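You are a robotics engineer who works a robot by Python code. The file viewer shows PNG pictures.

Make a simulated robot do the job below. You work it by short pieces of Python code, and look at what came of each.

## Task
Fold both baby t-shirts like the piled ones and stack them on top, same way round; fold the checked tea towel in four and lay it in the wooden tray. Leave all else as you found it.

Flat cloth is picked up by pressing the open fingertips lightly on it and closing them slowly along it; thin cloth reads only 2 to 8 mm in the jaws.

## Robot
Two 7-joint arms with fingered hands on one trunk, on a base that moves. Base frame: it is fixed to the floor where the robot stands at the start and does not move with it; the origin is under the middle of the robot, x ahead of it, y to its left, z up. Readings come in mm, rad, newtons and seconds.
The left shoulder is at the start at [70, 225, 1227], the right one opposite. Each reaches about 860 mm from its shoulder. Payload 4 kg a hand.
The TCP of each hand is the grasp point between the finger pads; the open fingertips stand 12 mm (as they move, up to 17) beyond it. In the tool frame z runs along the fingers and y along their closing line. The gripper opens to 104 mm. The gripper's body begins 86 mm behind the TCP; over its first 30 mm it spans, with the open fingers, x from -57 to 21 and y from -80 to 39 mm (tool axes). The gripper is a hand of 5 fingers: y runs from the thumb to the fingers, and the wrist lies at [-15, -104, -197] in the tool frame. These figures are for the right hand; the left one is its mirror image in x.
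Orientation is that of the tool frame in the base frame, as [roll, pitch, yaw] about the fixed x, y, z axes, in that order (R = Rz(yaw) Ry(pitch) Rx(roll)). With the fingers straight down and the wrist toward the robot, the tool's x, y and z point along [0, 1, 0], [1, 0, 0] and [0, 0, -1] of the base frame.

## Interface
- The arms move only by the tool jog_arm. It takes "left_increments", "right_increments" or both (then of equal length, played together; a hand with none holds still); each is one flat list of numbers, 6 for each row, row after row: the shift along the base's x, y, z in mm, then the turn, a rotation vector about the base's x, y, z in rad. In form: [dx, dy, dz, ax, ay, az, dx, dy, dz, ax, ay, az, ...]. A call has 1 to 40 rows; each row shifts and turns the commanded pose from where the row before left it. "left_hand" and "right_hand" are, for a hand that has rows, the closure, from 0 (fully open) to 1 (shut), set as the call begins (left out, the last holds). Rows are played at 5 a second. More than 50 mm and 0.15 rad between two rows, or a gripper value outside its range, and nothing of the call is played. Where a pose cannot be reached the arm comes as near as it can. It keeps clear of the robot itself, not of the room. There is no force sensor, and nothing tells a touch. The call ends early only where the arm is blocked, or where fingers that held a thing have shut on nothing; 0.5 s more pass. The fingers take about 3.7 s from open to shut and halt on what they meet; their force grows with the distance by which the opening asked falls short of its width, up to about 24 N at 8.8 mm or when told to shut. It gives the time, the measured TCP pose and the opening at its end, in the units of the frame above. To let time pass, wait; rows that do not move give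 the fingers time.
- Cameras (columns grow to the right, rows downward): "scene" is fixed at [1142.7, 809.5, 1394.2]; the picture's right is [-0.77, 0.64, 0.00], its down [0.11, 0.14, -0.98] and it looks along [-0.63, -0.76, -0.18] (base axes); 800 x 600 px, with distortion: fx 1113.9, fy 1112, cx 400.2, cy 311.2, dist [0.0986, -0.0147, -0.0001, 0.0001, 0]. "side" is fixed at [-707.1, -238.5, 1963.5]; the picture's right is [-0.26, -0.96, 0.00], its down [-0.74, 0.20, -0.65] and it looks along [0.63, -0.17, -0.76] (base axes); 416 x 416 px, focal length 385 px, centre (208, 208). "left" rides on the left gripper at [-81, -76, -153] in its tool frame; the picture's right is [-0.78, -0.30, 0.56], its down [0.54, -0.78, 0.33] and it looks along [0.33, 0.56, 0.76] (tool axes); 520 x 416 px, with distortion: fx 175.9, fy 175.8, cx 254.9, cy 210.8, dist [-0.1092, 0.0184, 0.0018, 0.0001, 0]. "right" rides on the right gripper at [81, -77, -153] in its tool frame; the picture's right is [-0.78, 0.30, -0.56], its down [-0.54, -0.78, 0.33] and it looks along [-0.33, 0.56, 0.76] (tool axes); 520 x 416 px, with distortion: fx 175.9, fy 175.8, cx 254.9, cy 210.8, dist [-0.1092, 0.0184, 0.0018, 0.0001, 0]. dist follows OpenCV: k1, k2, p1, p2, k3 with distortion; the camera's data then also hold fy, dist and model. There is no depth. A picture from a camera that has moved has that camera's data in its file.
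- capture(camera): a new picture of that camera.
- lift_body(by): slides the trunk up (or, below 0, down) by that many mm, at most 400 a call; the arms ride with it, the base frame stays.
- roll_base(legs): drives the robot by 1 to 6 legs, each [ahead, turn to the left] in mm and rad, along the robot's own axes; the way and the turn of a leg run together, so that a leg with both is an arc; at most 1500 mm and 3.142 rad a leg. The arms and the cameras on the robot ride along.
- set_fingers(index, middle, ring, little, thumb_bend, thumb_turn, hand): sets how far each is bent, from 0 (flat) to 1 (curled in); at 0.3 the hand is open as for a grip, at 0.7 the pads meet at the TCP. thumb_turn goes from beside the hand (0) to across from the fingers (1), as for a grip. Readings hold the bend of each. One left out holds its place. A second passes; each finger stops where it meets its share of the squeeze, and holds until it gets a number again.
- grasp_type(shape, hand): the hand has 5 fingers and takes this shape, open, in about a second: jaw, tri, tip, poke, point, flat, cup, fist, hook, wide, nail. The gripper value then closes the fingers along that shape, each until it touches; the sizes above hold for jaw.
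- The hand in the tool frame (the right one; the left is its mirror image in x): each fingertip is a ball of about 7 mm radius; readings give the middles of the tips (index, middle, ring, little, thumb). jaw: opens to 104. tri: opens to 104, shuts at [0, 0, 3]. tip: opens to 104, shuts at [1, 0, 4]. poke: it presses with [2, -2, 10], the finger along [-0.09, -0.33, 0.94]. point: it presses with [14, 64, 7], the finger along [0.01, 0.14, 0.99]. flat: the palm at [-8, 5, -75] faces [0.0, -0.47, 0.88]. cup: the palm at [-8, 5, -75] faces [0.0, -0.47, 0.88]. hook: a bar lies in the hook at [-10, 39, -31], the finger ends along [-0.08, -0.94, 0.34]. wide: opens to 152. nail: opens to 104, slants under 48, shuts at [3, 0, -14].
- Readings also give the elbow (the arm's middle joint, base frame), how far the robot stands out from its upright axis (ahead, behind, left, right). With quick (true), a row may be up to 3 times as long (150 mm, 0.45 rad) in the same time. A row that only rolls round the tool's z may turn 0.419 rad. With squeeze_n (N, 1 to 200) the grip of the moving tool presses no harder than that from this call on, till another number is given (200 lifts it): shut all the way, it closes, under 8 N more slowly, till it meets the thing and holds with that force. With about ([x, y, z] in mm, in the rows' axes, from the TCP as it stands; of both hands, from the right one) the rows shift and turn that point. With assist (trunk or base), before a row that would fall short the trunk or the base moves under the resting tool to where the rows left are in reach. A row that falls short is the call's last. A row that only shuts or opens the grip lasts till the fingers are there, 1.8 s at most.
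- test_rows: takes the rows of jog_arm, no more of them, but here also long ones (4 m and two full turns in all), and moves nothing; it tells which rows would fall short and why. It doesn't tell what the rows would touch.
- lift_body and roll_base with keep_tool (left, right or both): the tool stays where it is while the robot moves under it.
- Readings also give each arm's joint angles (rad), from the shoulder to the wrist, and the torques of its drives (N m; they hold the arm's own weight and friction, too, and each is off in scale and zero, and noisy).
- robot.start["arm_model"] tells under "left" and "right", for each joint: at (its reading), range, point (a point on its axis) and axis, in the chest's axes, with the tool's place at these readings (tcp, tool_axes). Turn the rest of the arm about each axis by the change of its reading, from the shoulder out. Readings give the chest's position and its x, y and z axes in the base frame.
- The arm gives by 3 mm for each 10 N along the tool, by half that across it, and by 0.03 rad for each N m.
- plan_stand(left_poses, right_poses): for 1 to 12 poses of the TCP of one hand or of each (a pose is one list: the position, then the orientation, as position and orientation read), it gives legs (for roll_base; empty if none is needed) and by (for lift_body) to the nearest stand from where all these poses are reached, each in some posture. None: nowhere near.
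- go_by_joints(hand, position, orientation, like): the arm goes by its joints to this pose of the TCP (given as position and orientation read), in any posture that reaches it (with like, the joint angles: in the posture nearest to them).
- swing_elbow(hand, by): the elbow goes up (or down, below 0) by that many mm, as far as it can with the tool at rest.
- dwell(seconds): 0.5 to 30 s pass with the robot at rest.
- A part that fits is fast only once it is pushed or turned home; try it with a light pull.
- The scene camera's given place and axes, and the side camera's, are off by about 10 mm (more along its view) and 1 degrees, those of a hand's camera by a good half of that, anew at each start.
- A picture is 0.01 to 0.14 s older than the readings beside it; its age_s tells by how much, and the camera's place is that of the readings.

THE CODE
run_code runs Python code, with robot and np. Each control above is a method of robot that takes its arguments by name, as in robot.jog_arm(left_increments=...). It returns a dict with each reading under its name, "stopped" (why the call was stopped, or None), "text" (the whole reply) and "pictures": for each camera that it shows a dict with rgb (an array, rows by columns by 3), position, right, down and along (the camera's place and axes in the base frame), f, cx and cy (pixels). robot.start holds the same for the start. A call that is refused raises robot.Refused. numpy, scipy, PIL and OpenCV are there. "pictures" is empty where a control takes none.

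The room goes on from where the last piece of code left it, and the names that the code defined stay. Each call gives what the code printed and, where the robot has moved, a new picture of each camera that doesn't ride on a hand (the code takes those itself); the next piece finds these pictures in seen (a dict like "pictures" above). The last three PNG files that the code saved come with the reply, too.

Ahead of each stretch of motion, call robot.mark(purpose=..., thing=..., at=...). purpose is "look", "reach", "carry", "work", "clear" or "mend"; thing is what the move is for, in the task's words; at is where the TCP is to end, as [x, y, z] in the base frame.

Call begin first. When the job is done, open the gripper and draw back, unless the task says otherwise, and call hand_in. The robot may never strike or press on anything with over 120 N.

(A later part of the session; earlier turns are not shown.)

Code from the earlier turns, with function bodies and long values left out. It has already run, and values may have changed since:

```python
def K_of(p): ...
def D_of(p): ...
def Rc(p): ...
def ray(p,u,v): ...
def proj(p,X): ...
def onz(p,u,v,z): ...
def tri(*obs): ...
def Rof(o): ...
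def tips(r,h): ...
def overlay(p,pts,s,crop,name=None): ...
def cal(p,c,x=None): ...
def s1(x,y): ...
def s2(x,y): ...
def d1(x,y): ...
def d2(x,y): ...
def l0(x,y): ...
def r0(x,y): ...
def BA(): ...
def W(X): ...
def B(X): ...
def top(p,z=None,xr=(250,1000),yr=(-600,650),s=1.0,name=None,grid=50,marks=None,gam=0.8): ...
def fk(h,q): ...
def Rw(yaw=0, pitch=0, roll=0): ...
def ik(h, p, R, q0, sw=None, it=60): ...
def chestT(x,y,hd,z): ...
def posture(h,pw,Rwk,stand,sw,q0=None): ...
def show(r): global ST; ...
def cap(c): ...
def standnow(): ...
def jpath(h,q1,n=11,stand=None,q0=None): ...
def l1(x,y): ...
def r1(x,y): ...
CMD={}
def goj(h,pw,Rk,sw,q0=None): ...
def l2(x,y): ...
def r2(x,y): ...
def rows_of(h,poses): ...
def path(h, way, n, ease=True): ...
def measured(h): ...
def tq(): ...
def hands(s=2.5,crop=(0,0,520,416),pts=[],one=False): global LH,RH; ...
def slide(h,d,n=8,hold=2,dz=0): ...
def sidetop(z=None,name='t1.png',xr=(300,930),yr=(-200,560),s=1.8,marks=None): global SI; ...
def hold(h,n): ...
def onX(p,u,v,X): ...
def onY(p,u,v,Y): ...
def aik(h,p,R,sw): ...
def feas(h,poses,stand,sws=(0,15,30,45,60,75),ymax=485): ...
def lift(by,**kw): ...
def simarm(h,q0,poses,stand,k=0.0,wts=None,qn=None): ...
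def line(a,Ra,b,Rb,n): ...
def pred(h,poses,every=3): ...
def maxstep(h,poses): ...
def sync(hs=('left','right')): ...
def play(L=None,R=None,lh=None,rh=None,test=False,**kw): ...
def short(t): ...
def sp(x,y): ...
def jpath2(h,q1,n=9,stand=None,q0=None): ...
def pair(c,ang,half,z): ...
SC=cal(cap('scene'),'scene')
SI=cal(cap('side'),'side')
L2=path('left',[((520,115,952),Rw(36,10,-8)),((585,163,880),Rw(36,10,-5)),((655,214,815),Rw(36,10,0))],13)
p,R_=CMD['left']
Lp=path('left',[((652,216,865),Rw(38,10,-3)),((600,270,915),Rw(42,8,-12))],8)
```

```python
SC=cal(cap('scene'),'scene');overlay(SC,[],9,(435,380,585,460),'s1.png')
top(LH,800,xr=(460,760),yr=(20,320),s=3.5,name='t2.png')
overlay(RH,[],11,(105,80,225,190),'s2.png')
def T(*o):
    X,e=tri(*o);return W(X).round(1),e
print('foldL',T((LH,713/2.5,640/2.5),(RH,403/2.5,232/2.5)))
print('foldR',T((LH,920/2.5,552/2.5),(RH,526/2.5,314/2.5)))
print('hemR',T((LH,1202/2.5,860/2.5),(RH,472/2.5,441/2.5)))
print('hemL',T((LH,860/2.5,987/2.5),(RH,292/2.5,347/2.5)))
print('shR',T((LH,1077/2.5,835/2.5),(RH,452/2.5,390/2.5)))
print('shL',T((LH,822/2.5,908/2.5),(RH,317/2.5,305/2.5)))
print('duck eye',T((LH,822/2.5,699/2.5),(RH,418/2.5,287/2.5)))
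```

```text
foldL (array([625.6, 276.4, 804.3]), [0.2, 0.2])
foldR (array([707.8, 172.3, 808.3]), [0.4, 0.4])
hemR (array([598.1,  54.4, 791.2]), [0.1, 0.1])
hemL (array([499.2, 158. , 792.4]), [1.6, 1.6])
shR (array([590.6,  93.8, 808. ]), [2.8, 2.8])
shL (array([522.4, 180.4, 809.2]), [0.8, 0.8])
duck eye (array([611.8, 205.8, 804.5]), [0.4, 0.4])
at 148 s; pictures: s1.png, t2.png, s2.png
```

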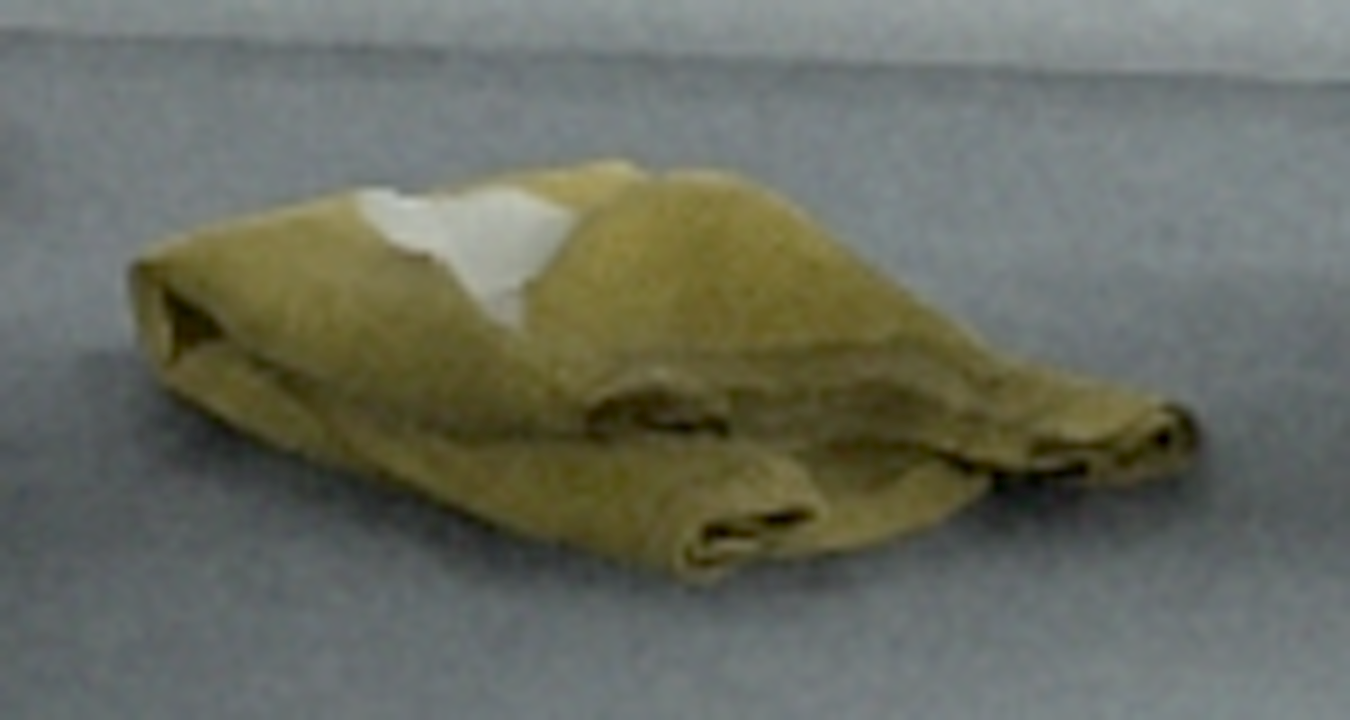

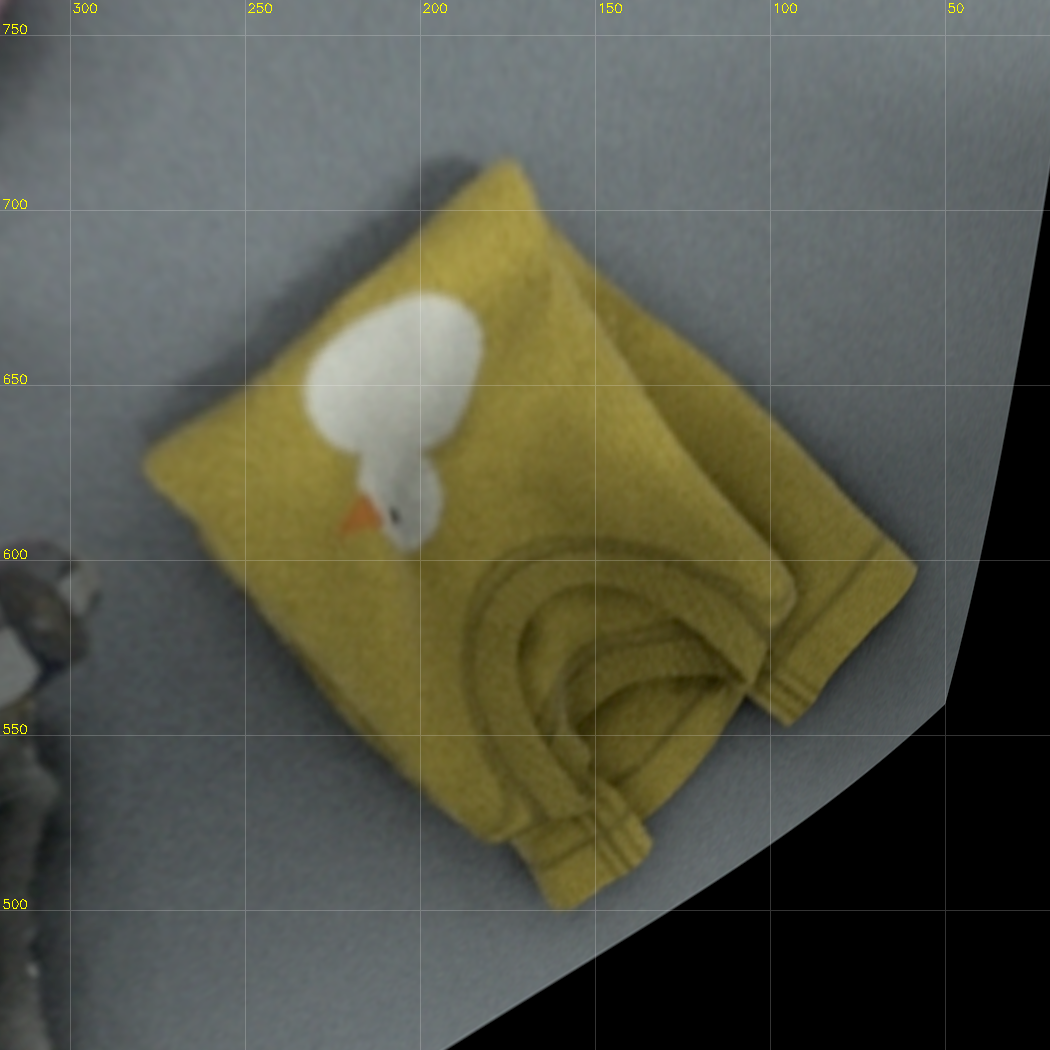

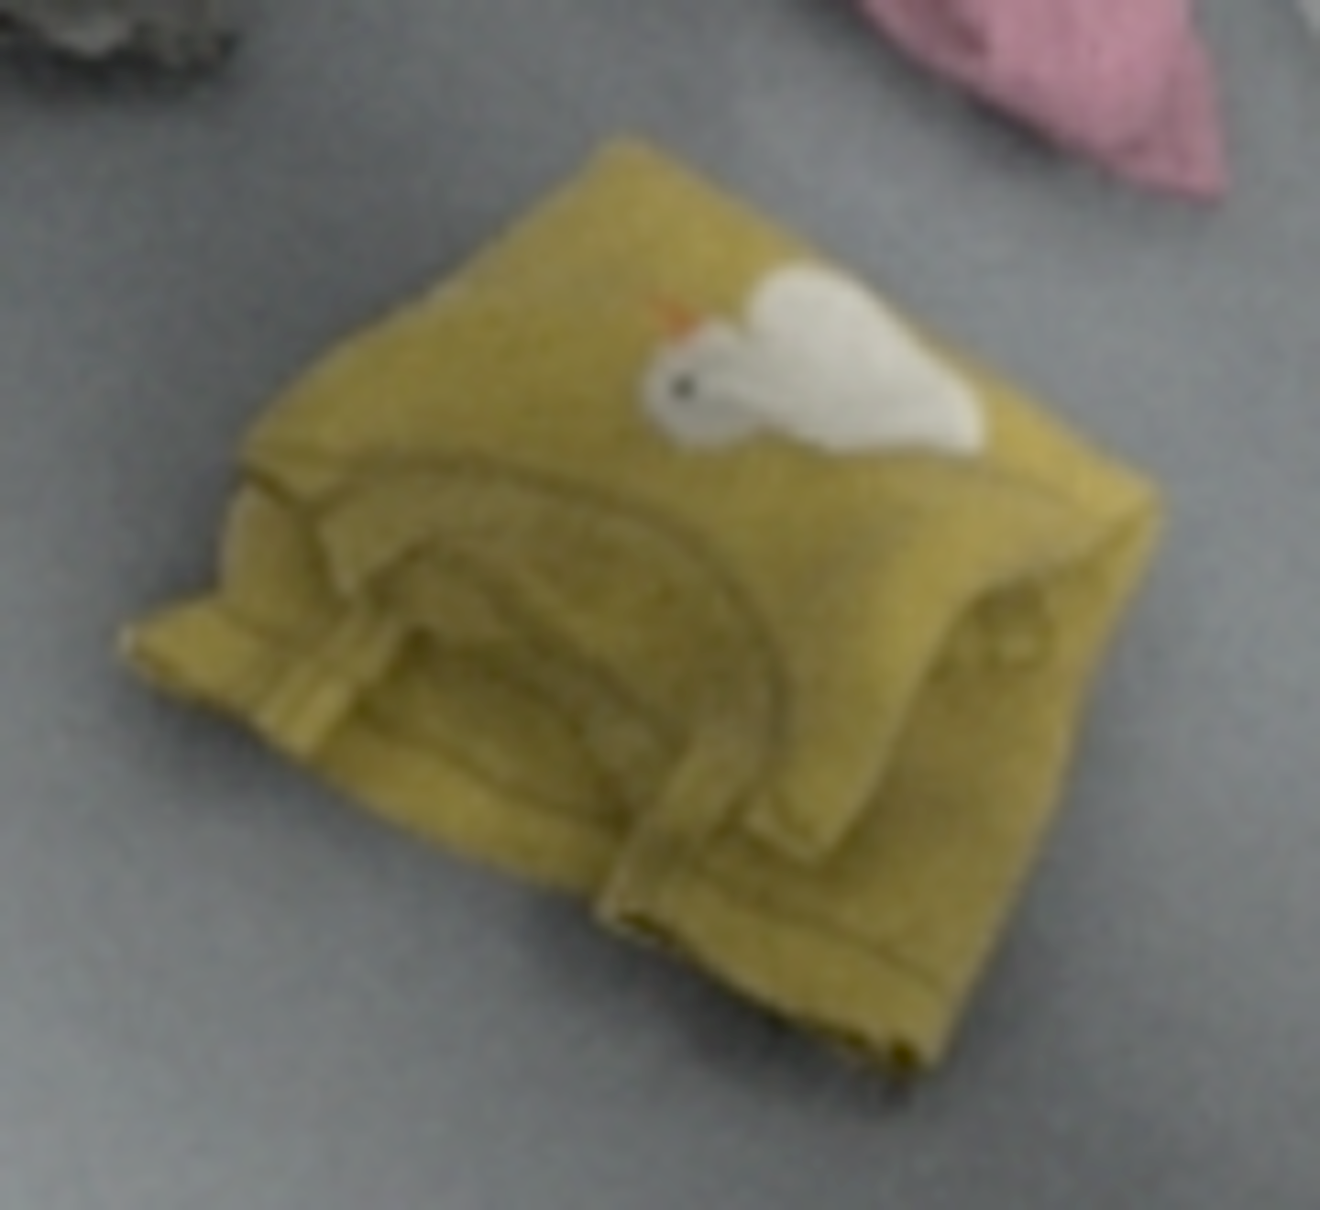

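```python
fL=np.array([625.6,276.4]);fR=np.array([707.8,172.3]);nn=(fR-fL)/np.linalg.norm(fR-fL);aa=np.array([-nn[1],nn[0]]);ang=np.degrees(np.arctan2(aa[1],aa[0]));print(aa,ang)
RLp=Rw(ang-4,0,-24);RRp=Rw(ang+4,0,24)
# opening 41: thumb 27 behind TCP -> TCP at the fold's edge +1
gL=np.r_[fL+nn*14+aa*1,797];gR=np.r_[fR-nn*14+aa*1,797]
for h,g,Rk in(('left',gL,RLp),('right',gR,RRp)):
    sg=1 if h=='right' else -1
    print(h,g.round(1),'tips',[(g+Rk@np.array([sg*x,y,z])).round(1) for x,y,z in[(6,28,4.3),(-11.5,28,4.1),(0,-28,3.2)]],'cam',(g+Rk@[sg*87,-86,-166]).round())
La=path('left',[(gL+[0,0,50],RLp)],9);Ra=path('right',[((620,20,935),Rw(40,3,15)),(gR+[4,-5,55],RRp)],12)
print(maxstep('left',La),maxstep('right',Ra));pred('left',La+[(gL,RLp)],9);pred('right',Ra+[(gR,RRp)],6)
La=La+[La[-1]]*3
play(La+[(gL+[0,0,25],RLp),(gL,RLp)],Ra+[(gR+[0,0,25],RRp),(gR,RRp)],test=True)
print(feas('left',[(gL,RLp)],standnow()),feas('right',[(gR,RRp)],standnow()))
```

```text
[0.785 0.62 ] 38.295516437066595
left [635.1 266.  797. ] tips [array([662.3, 275.8, 795.5]), array([653.2, 289.1, 788.6]), array([612.7, 249.2, 794.1])] cam [571. 208. 984.]
right [699.9 183.9 797. ] tips [array([715.8, 208.1, 795.5]), array([726.6, 196.2, 788.6]), array([678.3, 166. , 794.1])] cam [628. 135. 984.]
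(np.float64(10.6), np.float64(0.04)) (np.float64(35.4), np.float64(0.065))
    left 8 [635. 266. 847.] E [ 232.  414. 1121.] [ 0.71  0.32 -1.25  1.2   0.19 -0.73  1.6 ]
    left 9 [635. 266. 797.] E [ 237.  387. 1109.] [ 0.68  0.23 -1.25  0.98  0.12 -0.58  1.63]
    right 5 [630.  39. 931.] E [ 416. -339. 1166.] [ 0.55  0.84 -0.94  1.69  0.95 -0.69  0.4 ]
    right 11 [704. 179. 852.] E [ 462. -137. 1142.] [ 0.81  0.23 -0.96  0.7   1.42 -0.64 -0.27]
    right 12 [700. 184. 797.] E [ 457.  -40. 1171.] [ 0.92 -0.06 -0.72 -0.    1.71 -0.62 -0.96]
every row is in reach
left fingertips at the last pose, as now bent (base frame): [[-279.0, -661.0, 797.0], [-263.0, -664.0, 790.0], [-247.0, -667.0, 786.0], [-230.0, -673.0, 792.0], [-262.0, -606.0, 795.0]]
right fingertips at the last pose, as now bent (base frame): [[-365.0, -650.0, 796.0], [-380.0, -649.0, 789.0], [-397.0, -649.0, 787.0], [-415.0, -649.0, 791.0], [-367.0, -594.0, 795.0]]
XXXXXX ......
at 148 s; pictures: scene, side
```

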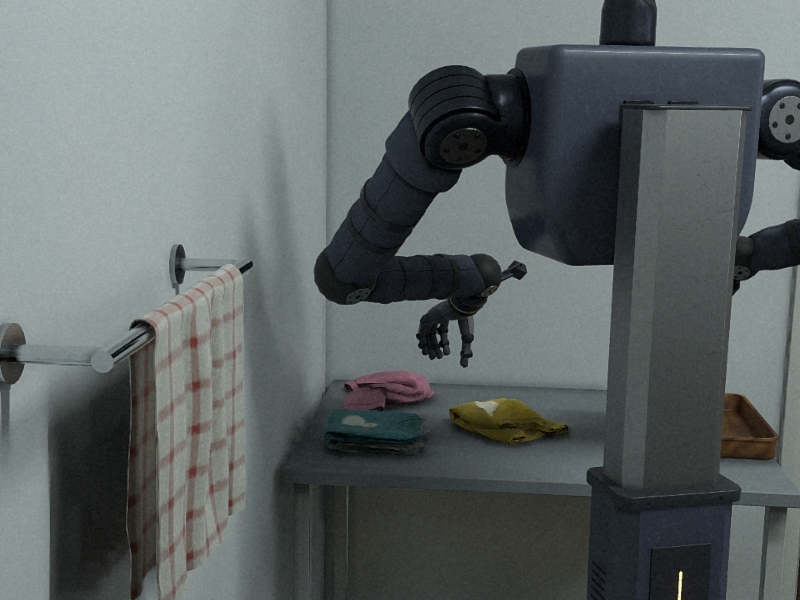

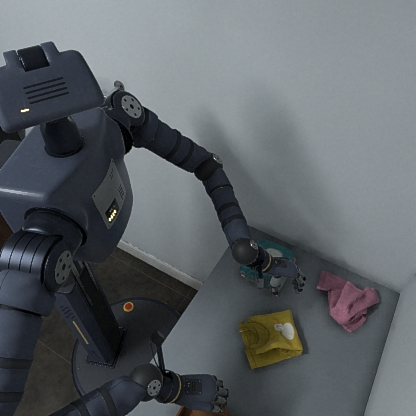

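```python
RLp=Rw(ang-12,6,-20);RRp=Rw(ang+12,6,20)
gL=np.r_[fL+nn*19+aa*1,798];gR=np.r_[fR-nn*19+aa*1,798]
for h,g,Rk in(('left',gL,RLp),('right',gR,RRp)):
    sg=1 if h=='right' else -1
    print(h,g.round(1),'tips',[(g+Rk@np.array([sg*x,y,z])).round(1) for x,y,z in[(6,28,4.3),(-11.5,28,4.1),(-27,28.4,.8),(0,-28,3.2)]],'cam',(g+Rk@[sg*87,-86,-166]).round())
robot.mark(purpose='reach',thing='yellow baby t-shirt',at=B(gL).tolist())
r=lift(-60)
La=path('left',[(gL+[0,0,45],RLp)],12);Ra=path('right',[((620,20,890),Rw(44,5,12)),(gR+[0,0,45],RRp)],12)
print(maxstep('left',La),maxstep('right',Ra));pred('left',La+[(gL,RLp)],12);pred('right',Ra+[(gR,RRp)],6)
t=play(La+[(gL+[0,0,22],RLp),(gL,RLp)],Ra+[(gR+[0,0,22],RRp),(gR,RRp)],test=True)
if 'every row is in reach' in t:
    r=play(La,Ra)
    hands(2.5)
```

```text
left [638.2 262.1 798. ] tips [array([666.5, 268.2, 798.9]), array([659.7, 283.2, 793.2]), array([653.3, 297.6, 791. ]), array([614. , 248.9, 792.1])] cam [555. 193. 974.]
right [696.8 187.8 798. ] tips [array([709.3, 214. , 798.9]), array([722.4, 203.9, 793.2]), array([734.8, 194.3, 791. ]), array([678.4, 167.3, 792.1])] cam [611. 123. 974.]
t 149.1 stopped None
left W [600.5 270.3 856.6] yaw/pitch/roll [ 41.9   7.9 -12. ] open 42.8 elbow [ 229.  423. 1065.] q [ 0.72  0.35 -1.26  1.54 -0.   -1.29  1.67]
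right W [ 539.7 -110.8  885.6] yaw/pitch/roll [35.   5.2 -0.1] open 41.2 elbow [ 331. -453. 1195.] q [-0.03  1.29 -0.7   2.2   0.23 -0.67  1.  ]
chest [  70.9   25.5 1298.6] 19.8 base [73.1 24.6] 20.0
(np.float64(4.2), np.float64(0.034)) (np.float64(35.0), np.float64(0.061))
    left 11 [638. 262. 843.] E [ 233.  439. 1080.] [ 0.78  0.39 -1.28  1.38  0.19 -0.82  1.49]
    left 12 [638. 262. 798.] E [ 233.  420. 1066.] [ 0.73  0.34 -1.29  1.23  0.12 -0.7   1.52]
    right 5 [629.  36. 889.] E [ 417. -348. 1116.] [ 0.56  0.88 -0.94  1.75  0.95 -0.69  0.34]
    right 11 [697. 188. 843.] E [ 468. -171. 1089.] [ 0.81  0.34 -1.    0.96  1.37 -0.66 -0.24]
    right 12 [697. 188. 798.] E [ 458. -144. 1078.] [ 0.78  0.25 -0.96  0.76  1.48 -0.61 -0.47]
every row is in reach
left fingertips at the last pose, as now bent (base frame): [[-288.0, -658.0, 800.0], [-273.0, -664.0, 794.0], [-256.0, -670.0, 792.0], [-240.0, -677.0, 799.0], [-263.0, -607.0, 793.0]]
right fingertips at the last pose, as now bent (base frame): [[-356.0, -650.0, 800.0], [-372.0, -652.0, 794.0], [-388.0, -654.0, 792.0], [-406.0, -656.0, 799.0], [-367.0, -595.0, 793.0]]
t 152.1 stopped None
left W [638.4 261.6 843.6] yaw/pitch/roll [ 26.3   6.1 -19.9] open 42.8 elbow [ 232.  438. 1078.] q [ 0.77  0.39 -1.26  1.38  0.19 -0.82  1.47]
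right W [696.  187.9 843.1] yaw/pitch/roll [50.3  6.1 20. ] open 41.2 elbow [ 466. -171. 1085.] q [ 0.8   0.34 -0.97  0.97  1.34 -0.67 -0.24]
chest [  71.    25.2 1298.6] 19.8 base [73.1 24.6] 19.9
left err [ 0.2 -0.6  0.6] [ 0.2 -0.1  0.1] tipsW z [844.8 839.2 837.6 844.1 837.1]
right err [-0.8  0.1  0.1] [ 0.1 -0.1 -0. ] tipsW z [844.1 838.2 836.2 842.9 837. ]
at 152 s; pictures: scene, side, left.png, right.png
```

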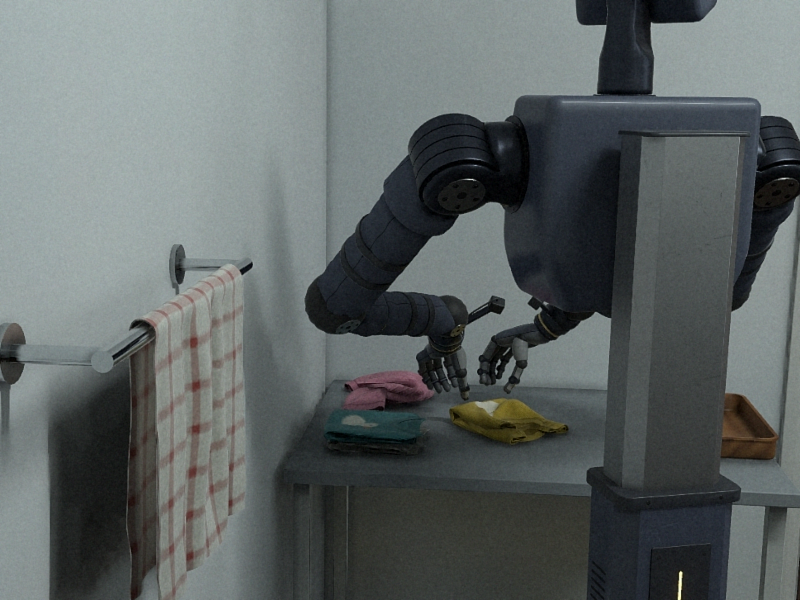

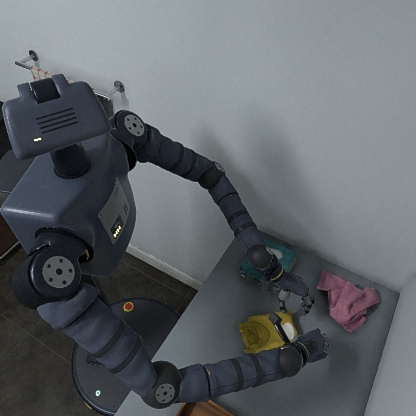

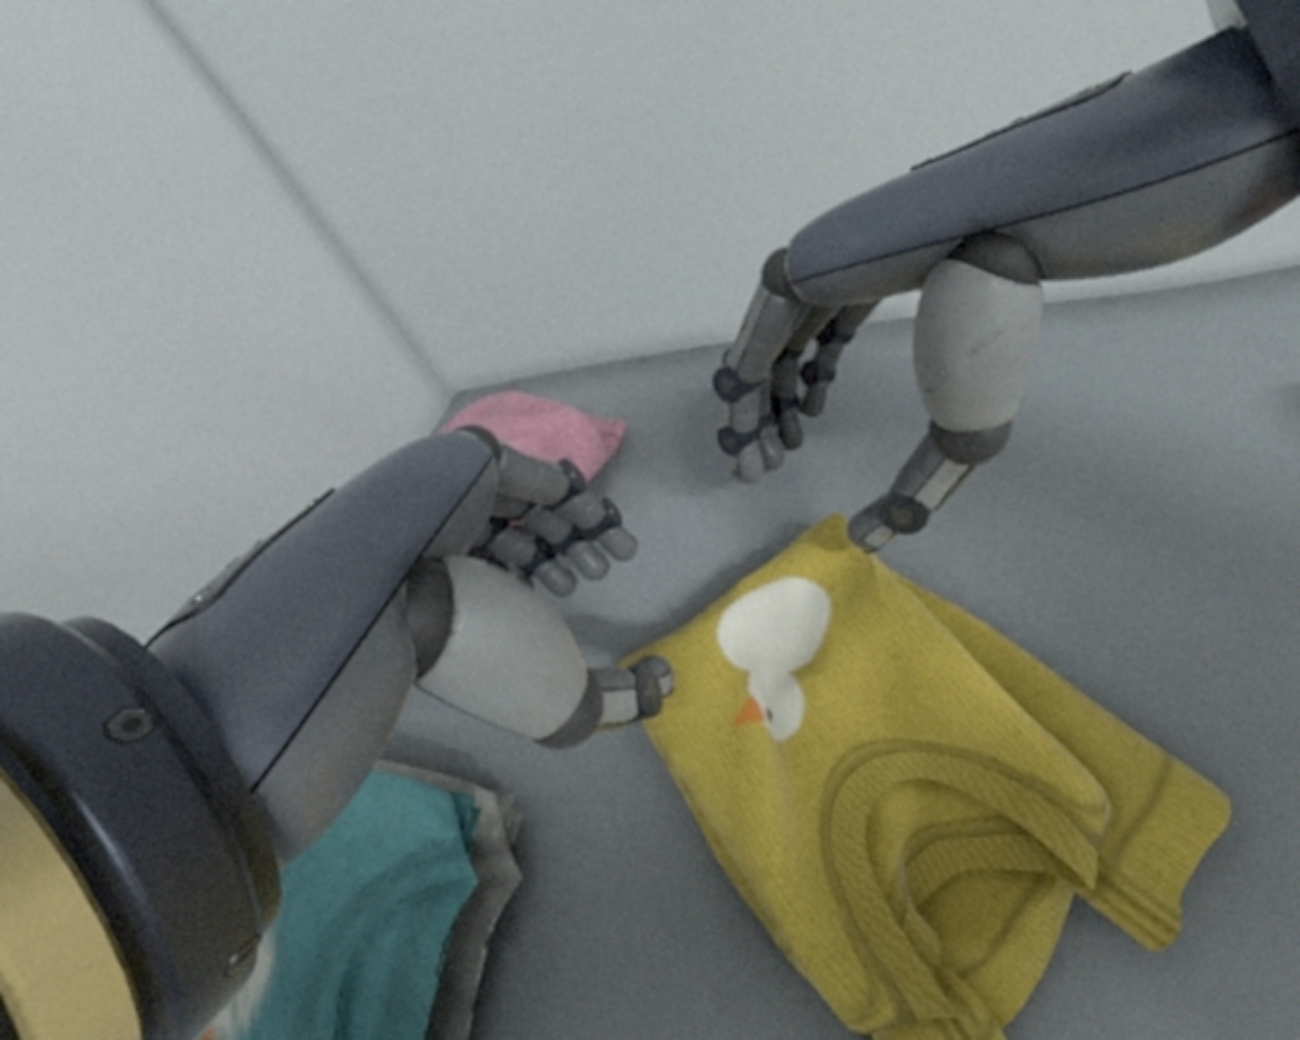

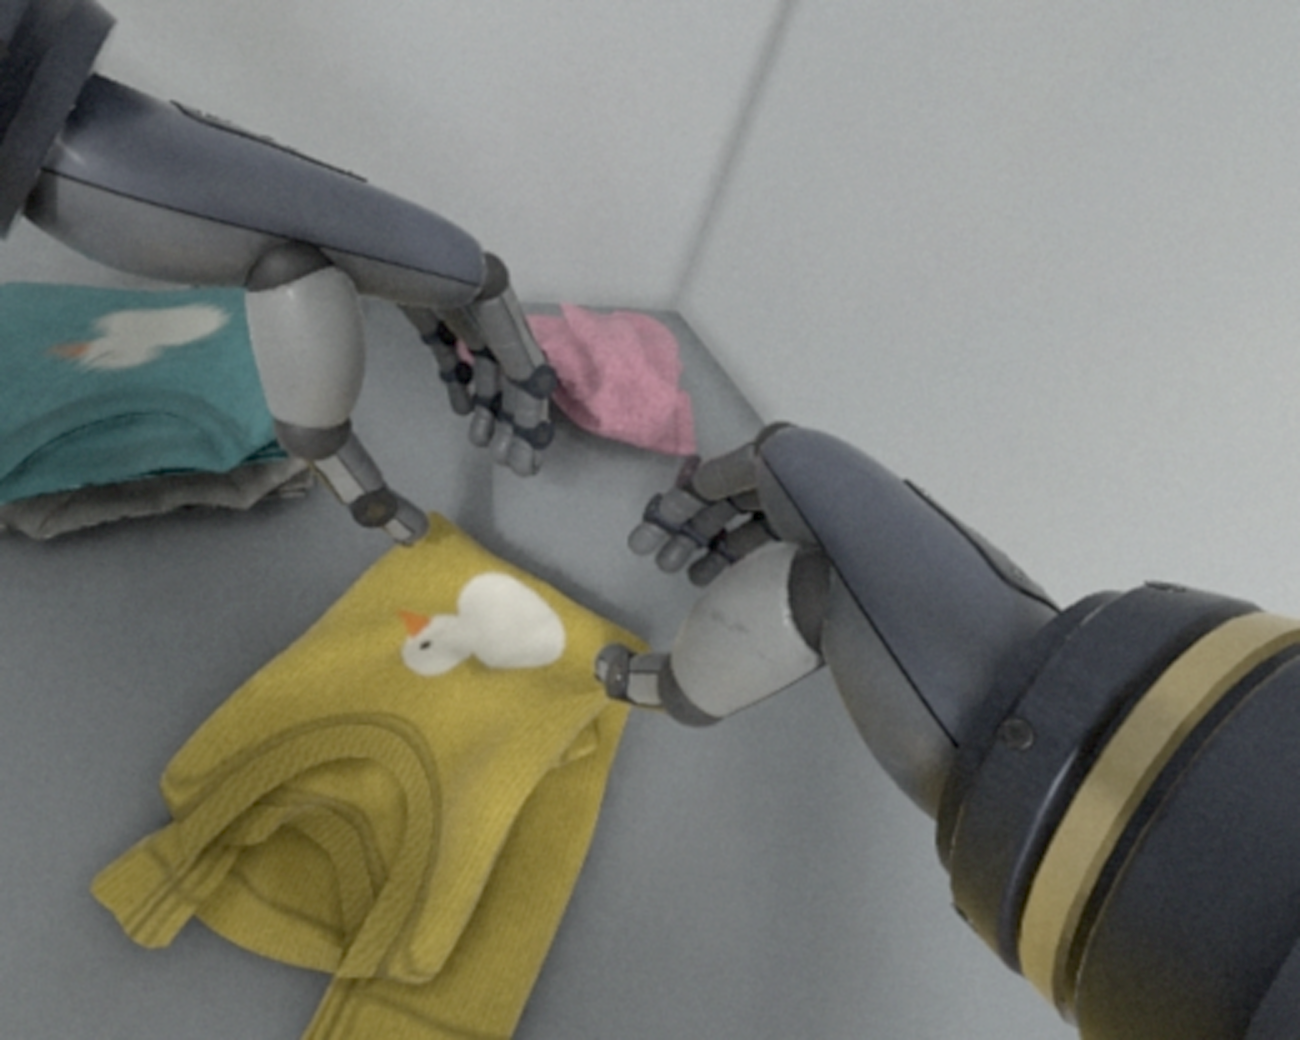

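```python
gL2=gL+np.r_[nn*3,0.5];gR2=gR+np.r_[-nn*5,0.5]
r=play(path('left',[(gL2,RLp)],6),path('right',[(gR2,RRp)],6))
tq()
hands(3,crop=(120,100,400,350),one=True)
```

```text
t 153.7 stopped None
left W [639.8 259.  802. ] yaw/pitch/roll [ 26.3   6.1 -20. ] open 42.8 elbow [ 235.  419. 1065.] q [ 0.74  0.33 -1.28  1.24  0.13 -0.72  1.51]
right W [693.7 191.  801.6] yaw/pitch/roll [50.2  6.  20. ] open 41.6 elbow [ 457. -145. 1074.] q [ 0.77  0.25 -0.93  0.79  1.42 -0.63 -0.43]
chest [  69.6   25.1 1297.5] 19.8 base [73.1 24.6] 19.9
left err [-0.2 -0.7  3.5] [ 0.1 -0.1 -0. ] tipsW z [803.2 797.6 795.9 802.4 796.1]
right err [ 0.  -0.7  3.1] [ 0.  -0.  -0.1] tipsW z [802.5 796.7 794.7 801.3 796.2]
tq [11.61, -0.96, 4.44, 4.17, -0.29, 0.42, -0.18] [14.2, -0.26, 2.52, 3.21, -0.04, 0.21, -0.15]
at 154 s; pictures: scene, side, hands.png
```

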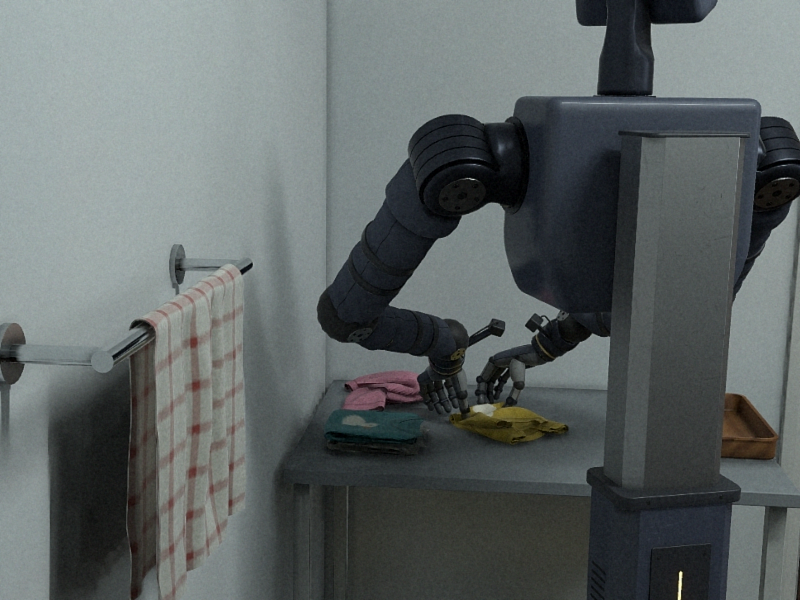

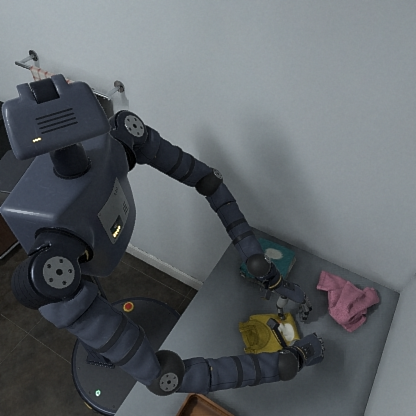

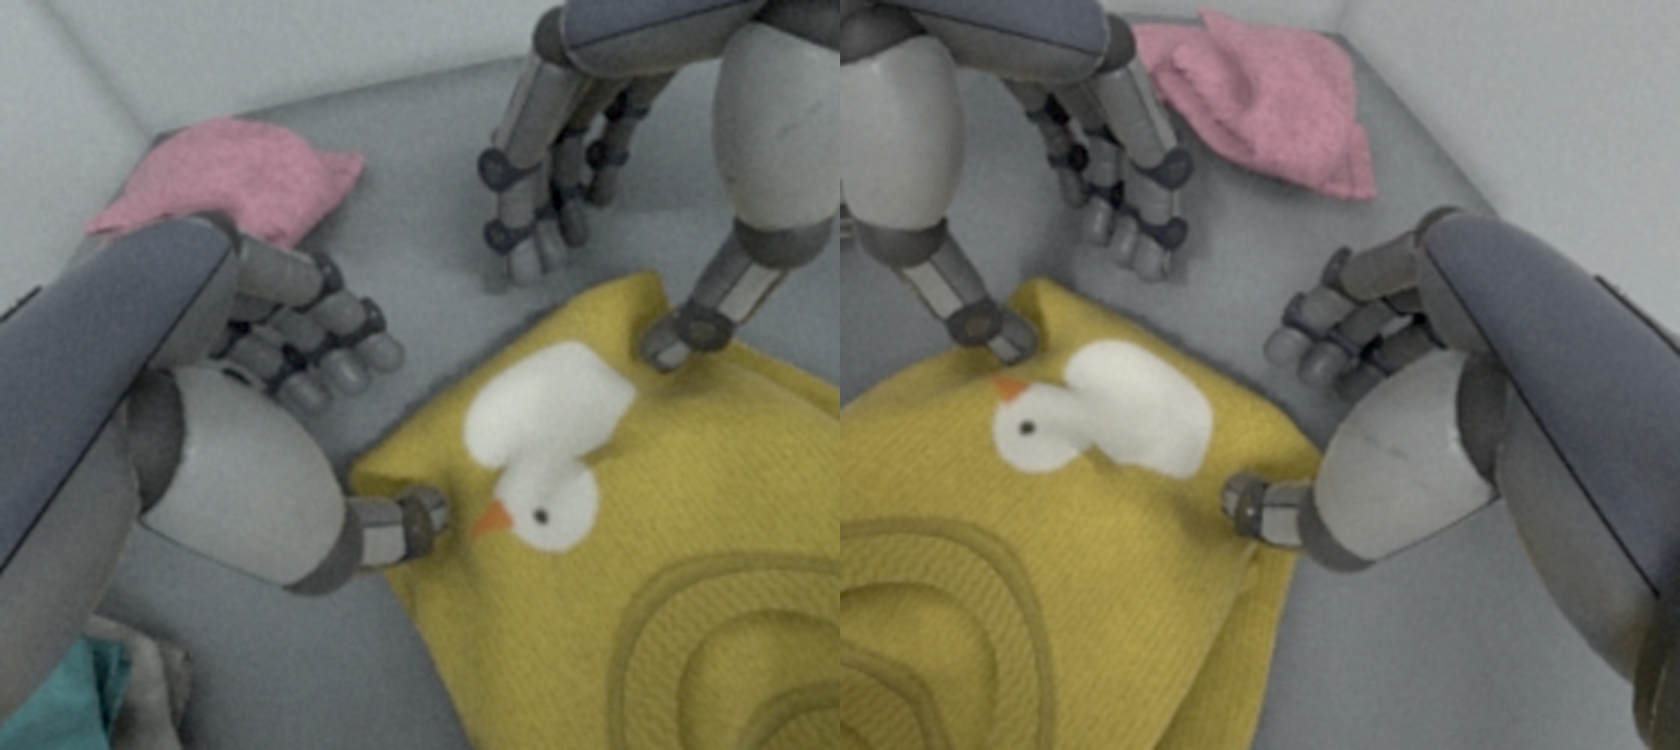

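```python
r=play(slide('left',-19,8,2,dz=0.5),slide('right',-19,8,2,dz=0.5),lh=1.0,rh=1.0)
hands(3,crop=(120,100,400,350),one=True)
print(r['left_bend'],r['right_bend'])
```

```text
t 156.3 stopped None
left W [623.  251.2 801.4] yaw/pitch/roll [ 26.3   6.1 -20. ] open 0.0 elbow [ 222.  423. 1060.] q [ 0.7   0.36 -1.27  1.32  0.08 -0.76  1.54]
right W [681.4 178.2 801.8] yaw/pitch/roll [50.3  6.3 20.1] open 0.0 elbow [ 452. -171. 1070.] q [ 0.74  0.32 -0.97  0.91  1.4  -0.6  -0.35]
chest [  70.2   25.5 1298.2] 19.9 base [73.1 24.6] 20.0
left err [ 0.  -0.2  2.4] [ 0.1 -0.1 -0. ] tipsW z [800.4 793.8 792.3 797.8 800.5]
right err [-0.2  1.1  2.8] [ 0.3 -0.1  0. ] tipsW z [799.2 793.2 791.1 798.5 797.6]
[0.68, 0.71, 0.72, 0.72, 0.7, 1.0] [0.65, 0.69, 0.71, 0.72, 0.7, 1.0]
at 157 s; pictures: scene, side, hands.png
```

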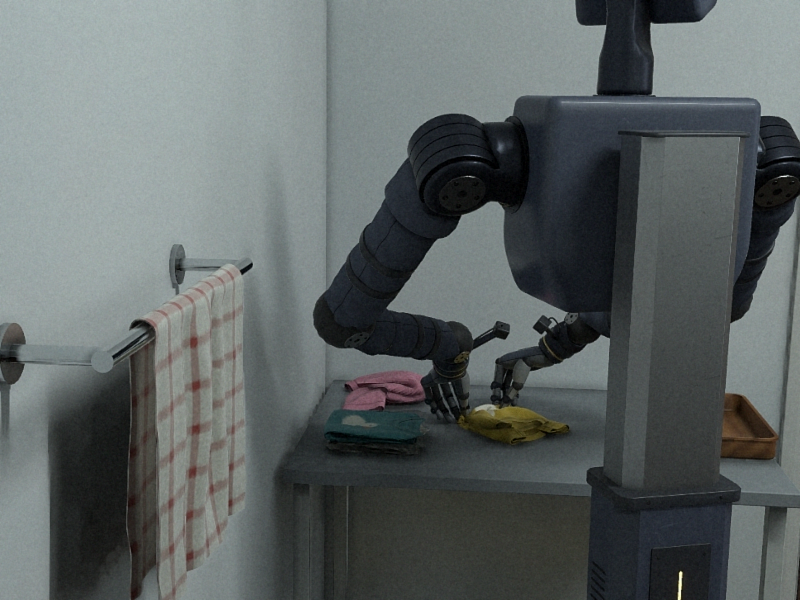

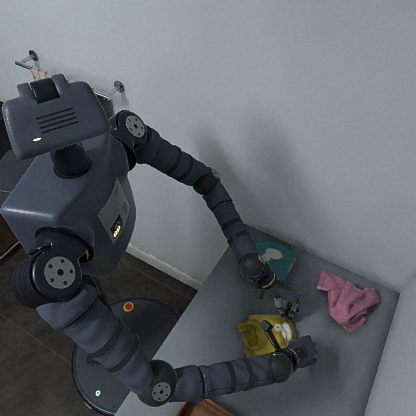

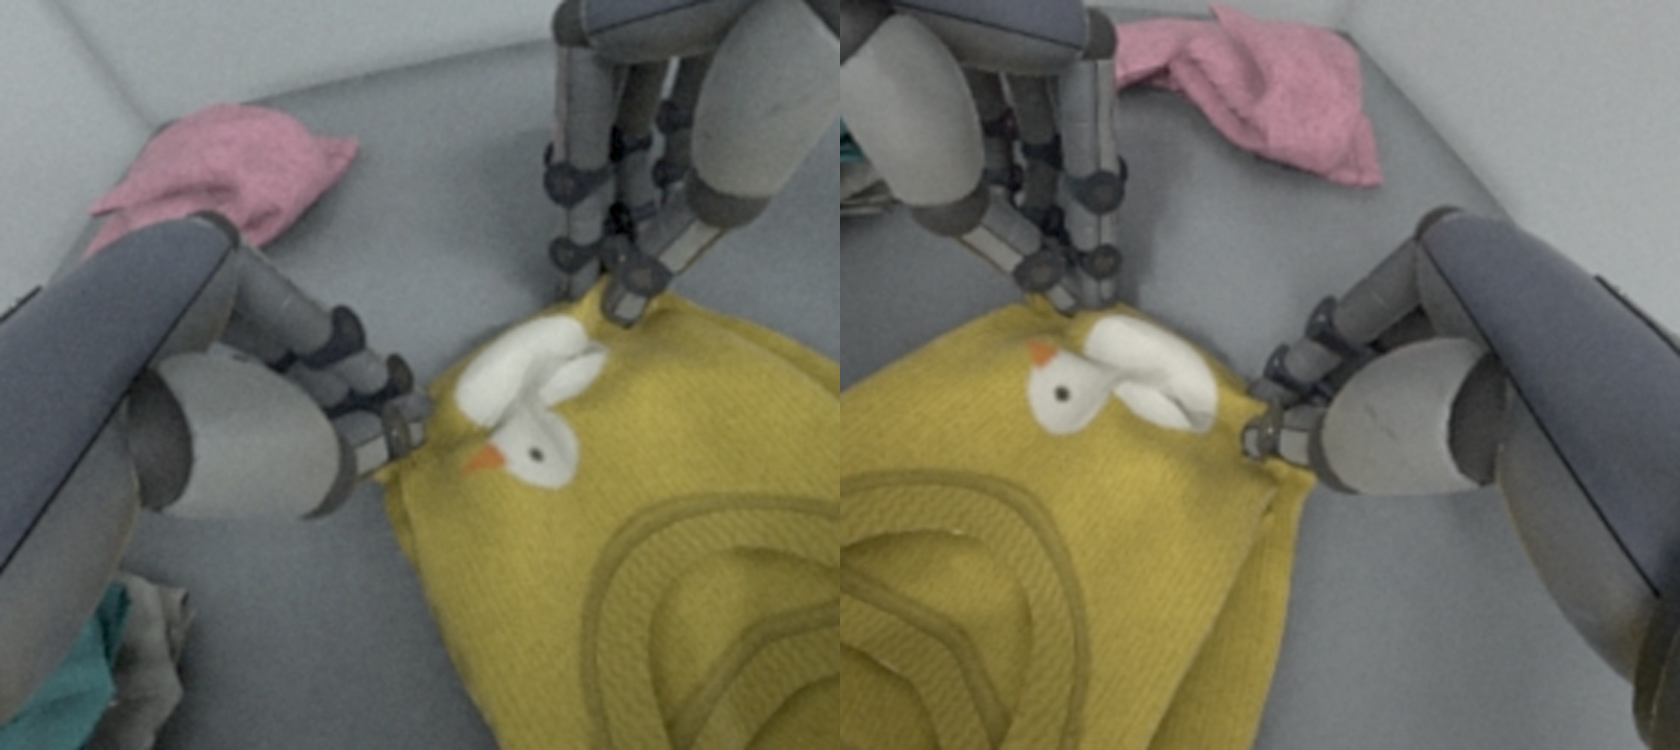

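```python
robot.mark(purpose='carry',thing='yellow baby t-shirt',at=B([487,470,850]).tolist())
r=lift(70)
def two(keys,n,ease=True):
    wl=[];wr=[]
    for c,a,half,z,l,rr in keys:
        p,q=pair(c,a,half,z);wl.append((p,Rw(*l)));wr.append((q,Rw(*rr)))
    # common timing
    ps=[(CMD['left'][0]+CMD['right'][0])/2]+[(a[0]+b[0])/2 for a,b in zip(wl,wr)]
    ts=np.cumsum([np.linalg.norm(ps[i+1]-ps[i])+1 for i in range(len(keys))])
    return path('left',[w+(t,) for w,t in zip(wl,ts)],n,ease),path('right',[w+(t,) for w,t in zip(wr,ts)],n,ease)
Lp,Rp=two([((610,185),42,49,945,(30,10,-18),(52,10,21)),((545,165),52,50,1000,(40,14,-16),(60,14,23))],9)
print(maxstep('left',Lp),maxstep('right',Rp));pred('left',Lp,4);pred('right',Rp,4)
t=play(Lp,Rp,test=True)
if 'every row is in reach' in t:
    r=play(Lp,Rp)
hands(2.5)
SC=cal(cap('scene'),'scene');overlay(SC,[],5,(400,250,620,470),'s1.png');None
```

```text
t 158.0 stopped None
left W [623.2 251.  869.7] yaw/pitch/roll [ 26.3   6.  -19.9] open 0.0 elbow [ 223.  423. 1131.] q [ 0.7   0.36 -1.29  1.31  0.08 -0.76  1.55]
right W [681.3 176.8 868.6] yaw/pitch/roll [50.2  6.1 20. ] open 0.0 elbow [ 453. -171. 1140.] q [ 0.74  0.33 -0.98  0.91  1.41 -0.6  -0.36]
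chest [  71.3   25.7 1368. ] 19.8 base [73.1 24.6] 20.0
(np.float64(25.1), np.float64(0.054)) (np.float64(23.0), np.float64(0.046))
    left 3 [586. 226. 934.] E [ 206.  437. 1129.] [ 0.67  0.42 -1.27  1.66 -0.03 -1.09  1.61]
    left 7 [518. 199. 993.] E [ 193.  422. 1112.] [ 0.59  0.39 -1.3   1.98 -0.22 -1.56  1.7 ]
    left 8 [ 506.  196. 1000.] E [ 192.  418. 1108.] [ 0.58  0.38 -1.31  2.02 -0.26 -1.63  1.7 ]
    right 3 [650. 152. 934.] E [ 448. -246. 1151.] [ 0.69  0.55 -0.99  1.34  1.29 -0.62 -0.09]
    right 7 [594. 136. 993.] E [ 437. -297. 1165.] [ 0.64  0.71 -0.96  1.64  1.37 -0.65 -0.1 ]
    right 8 [ 584.  134. 1000.] E [ 435. -303. 1167.] [ 0.63  0.73 -0.95  1.68  1.39 -0.66 -0.11]
every row is in reach
left fingertips at the last pose, as now bent (base frame): [[-234.0, -500.0, 1000.0], [-217.0, -499.0, 994.0], [-197.0, -499.0, 994.0], [-179.0, -501.0, 1001.0], [-228.0, -493.0, 1000.0]]
right fingertips at the last pose, as now bent (base frame): [[-314.0, -512.0, 1000.0], [-329.0, -515.0, 992.0], [-346.0, -514.0, 989.0], [-365.0, -519.0, 995.0], [-322.0, -499.0, 996.0]]
t 160.6 stopped None
left W [ 506.4  195.8 1001. ] yaw/pitch/roll [ 40.2  13.8 -16.1] open 0.0 elbow [ 192.  417. 1108.] q [ 0.58  0.37 -1.3   2.02 -0.25 -1.63  1.7 ]
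right W [584.  134.1 999.7] yaw/pitch/roll [60.  14.  22.7] open 0.0 elbow [ 433. -303. 1164.] q [ 0.61  0.72 -0.93  1.69  1.36 -0.67 -0.1 ]
chest [  71.5   25.8 1367.8] 19.8 base [73.1 24.6] 20.0
left err [0.8 0.1 1. ] [-0.2  0.1  0.2] tipsW z [1000.2  994.5  993.8 1000.8  999.7]
right err [-0.4 -0.1 -0.3] [-0.2 -0.2 -0.1] tipsW z [999.  991.7 988.2 994.8 994.7]
at 162 s; pictures: scene, side, left.png, right.png, s1.png
```

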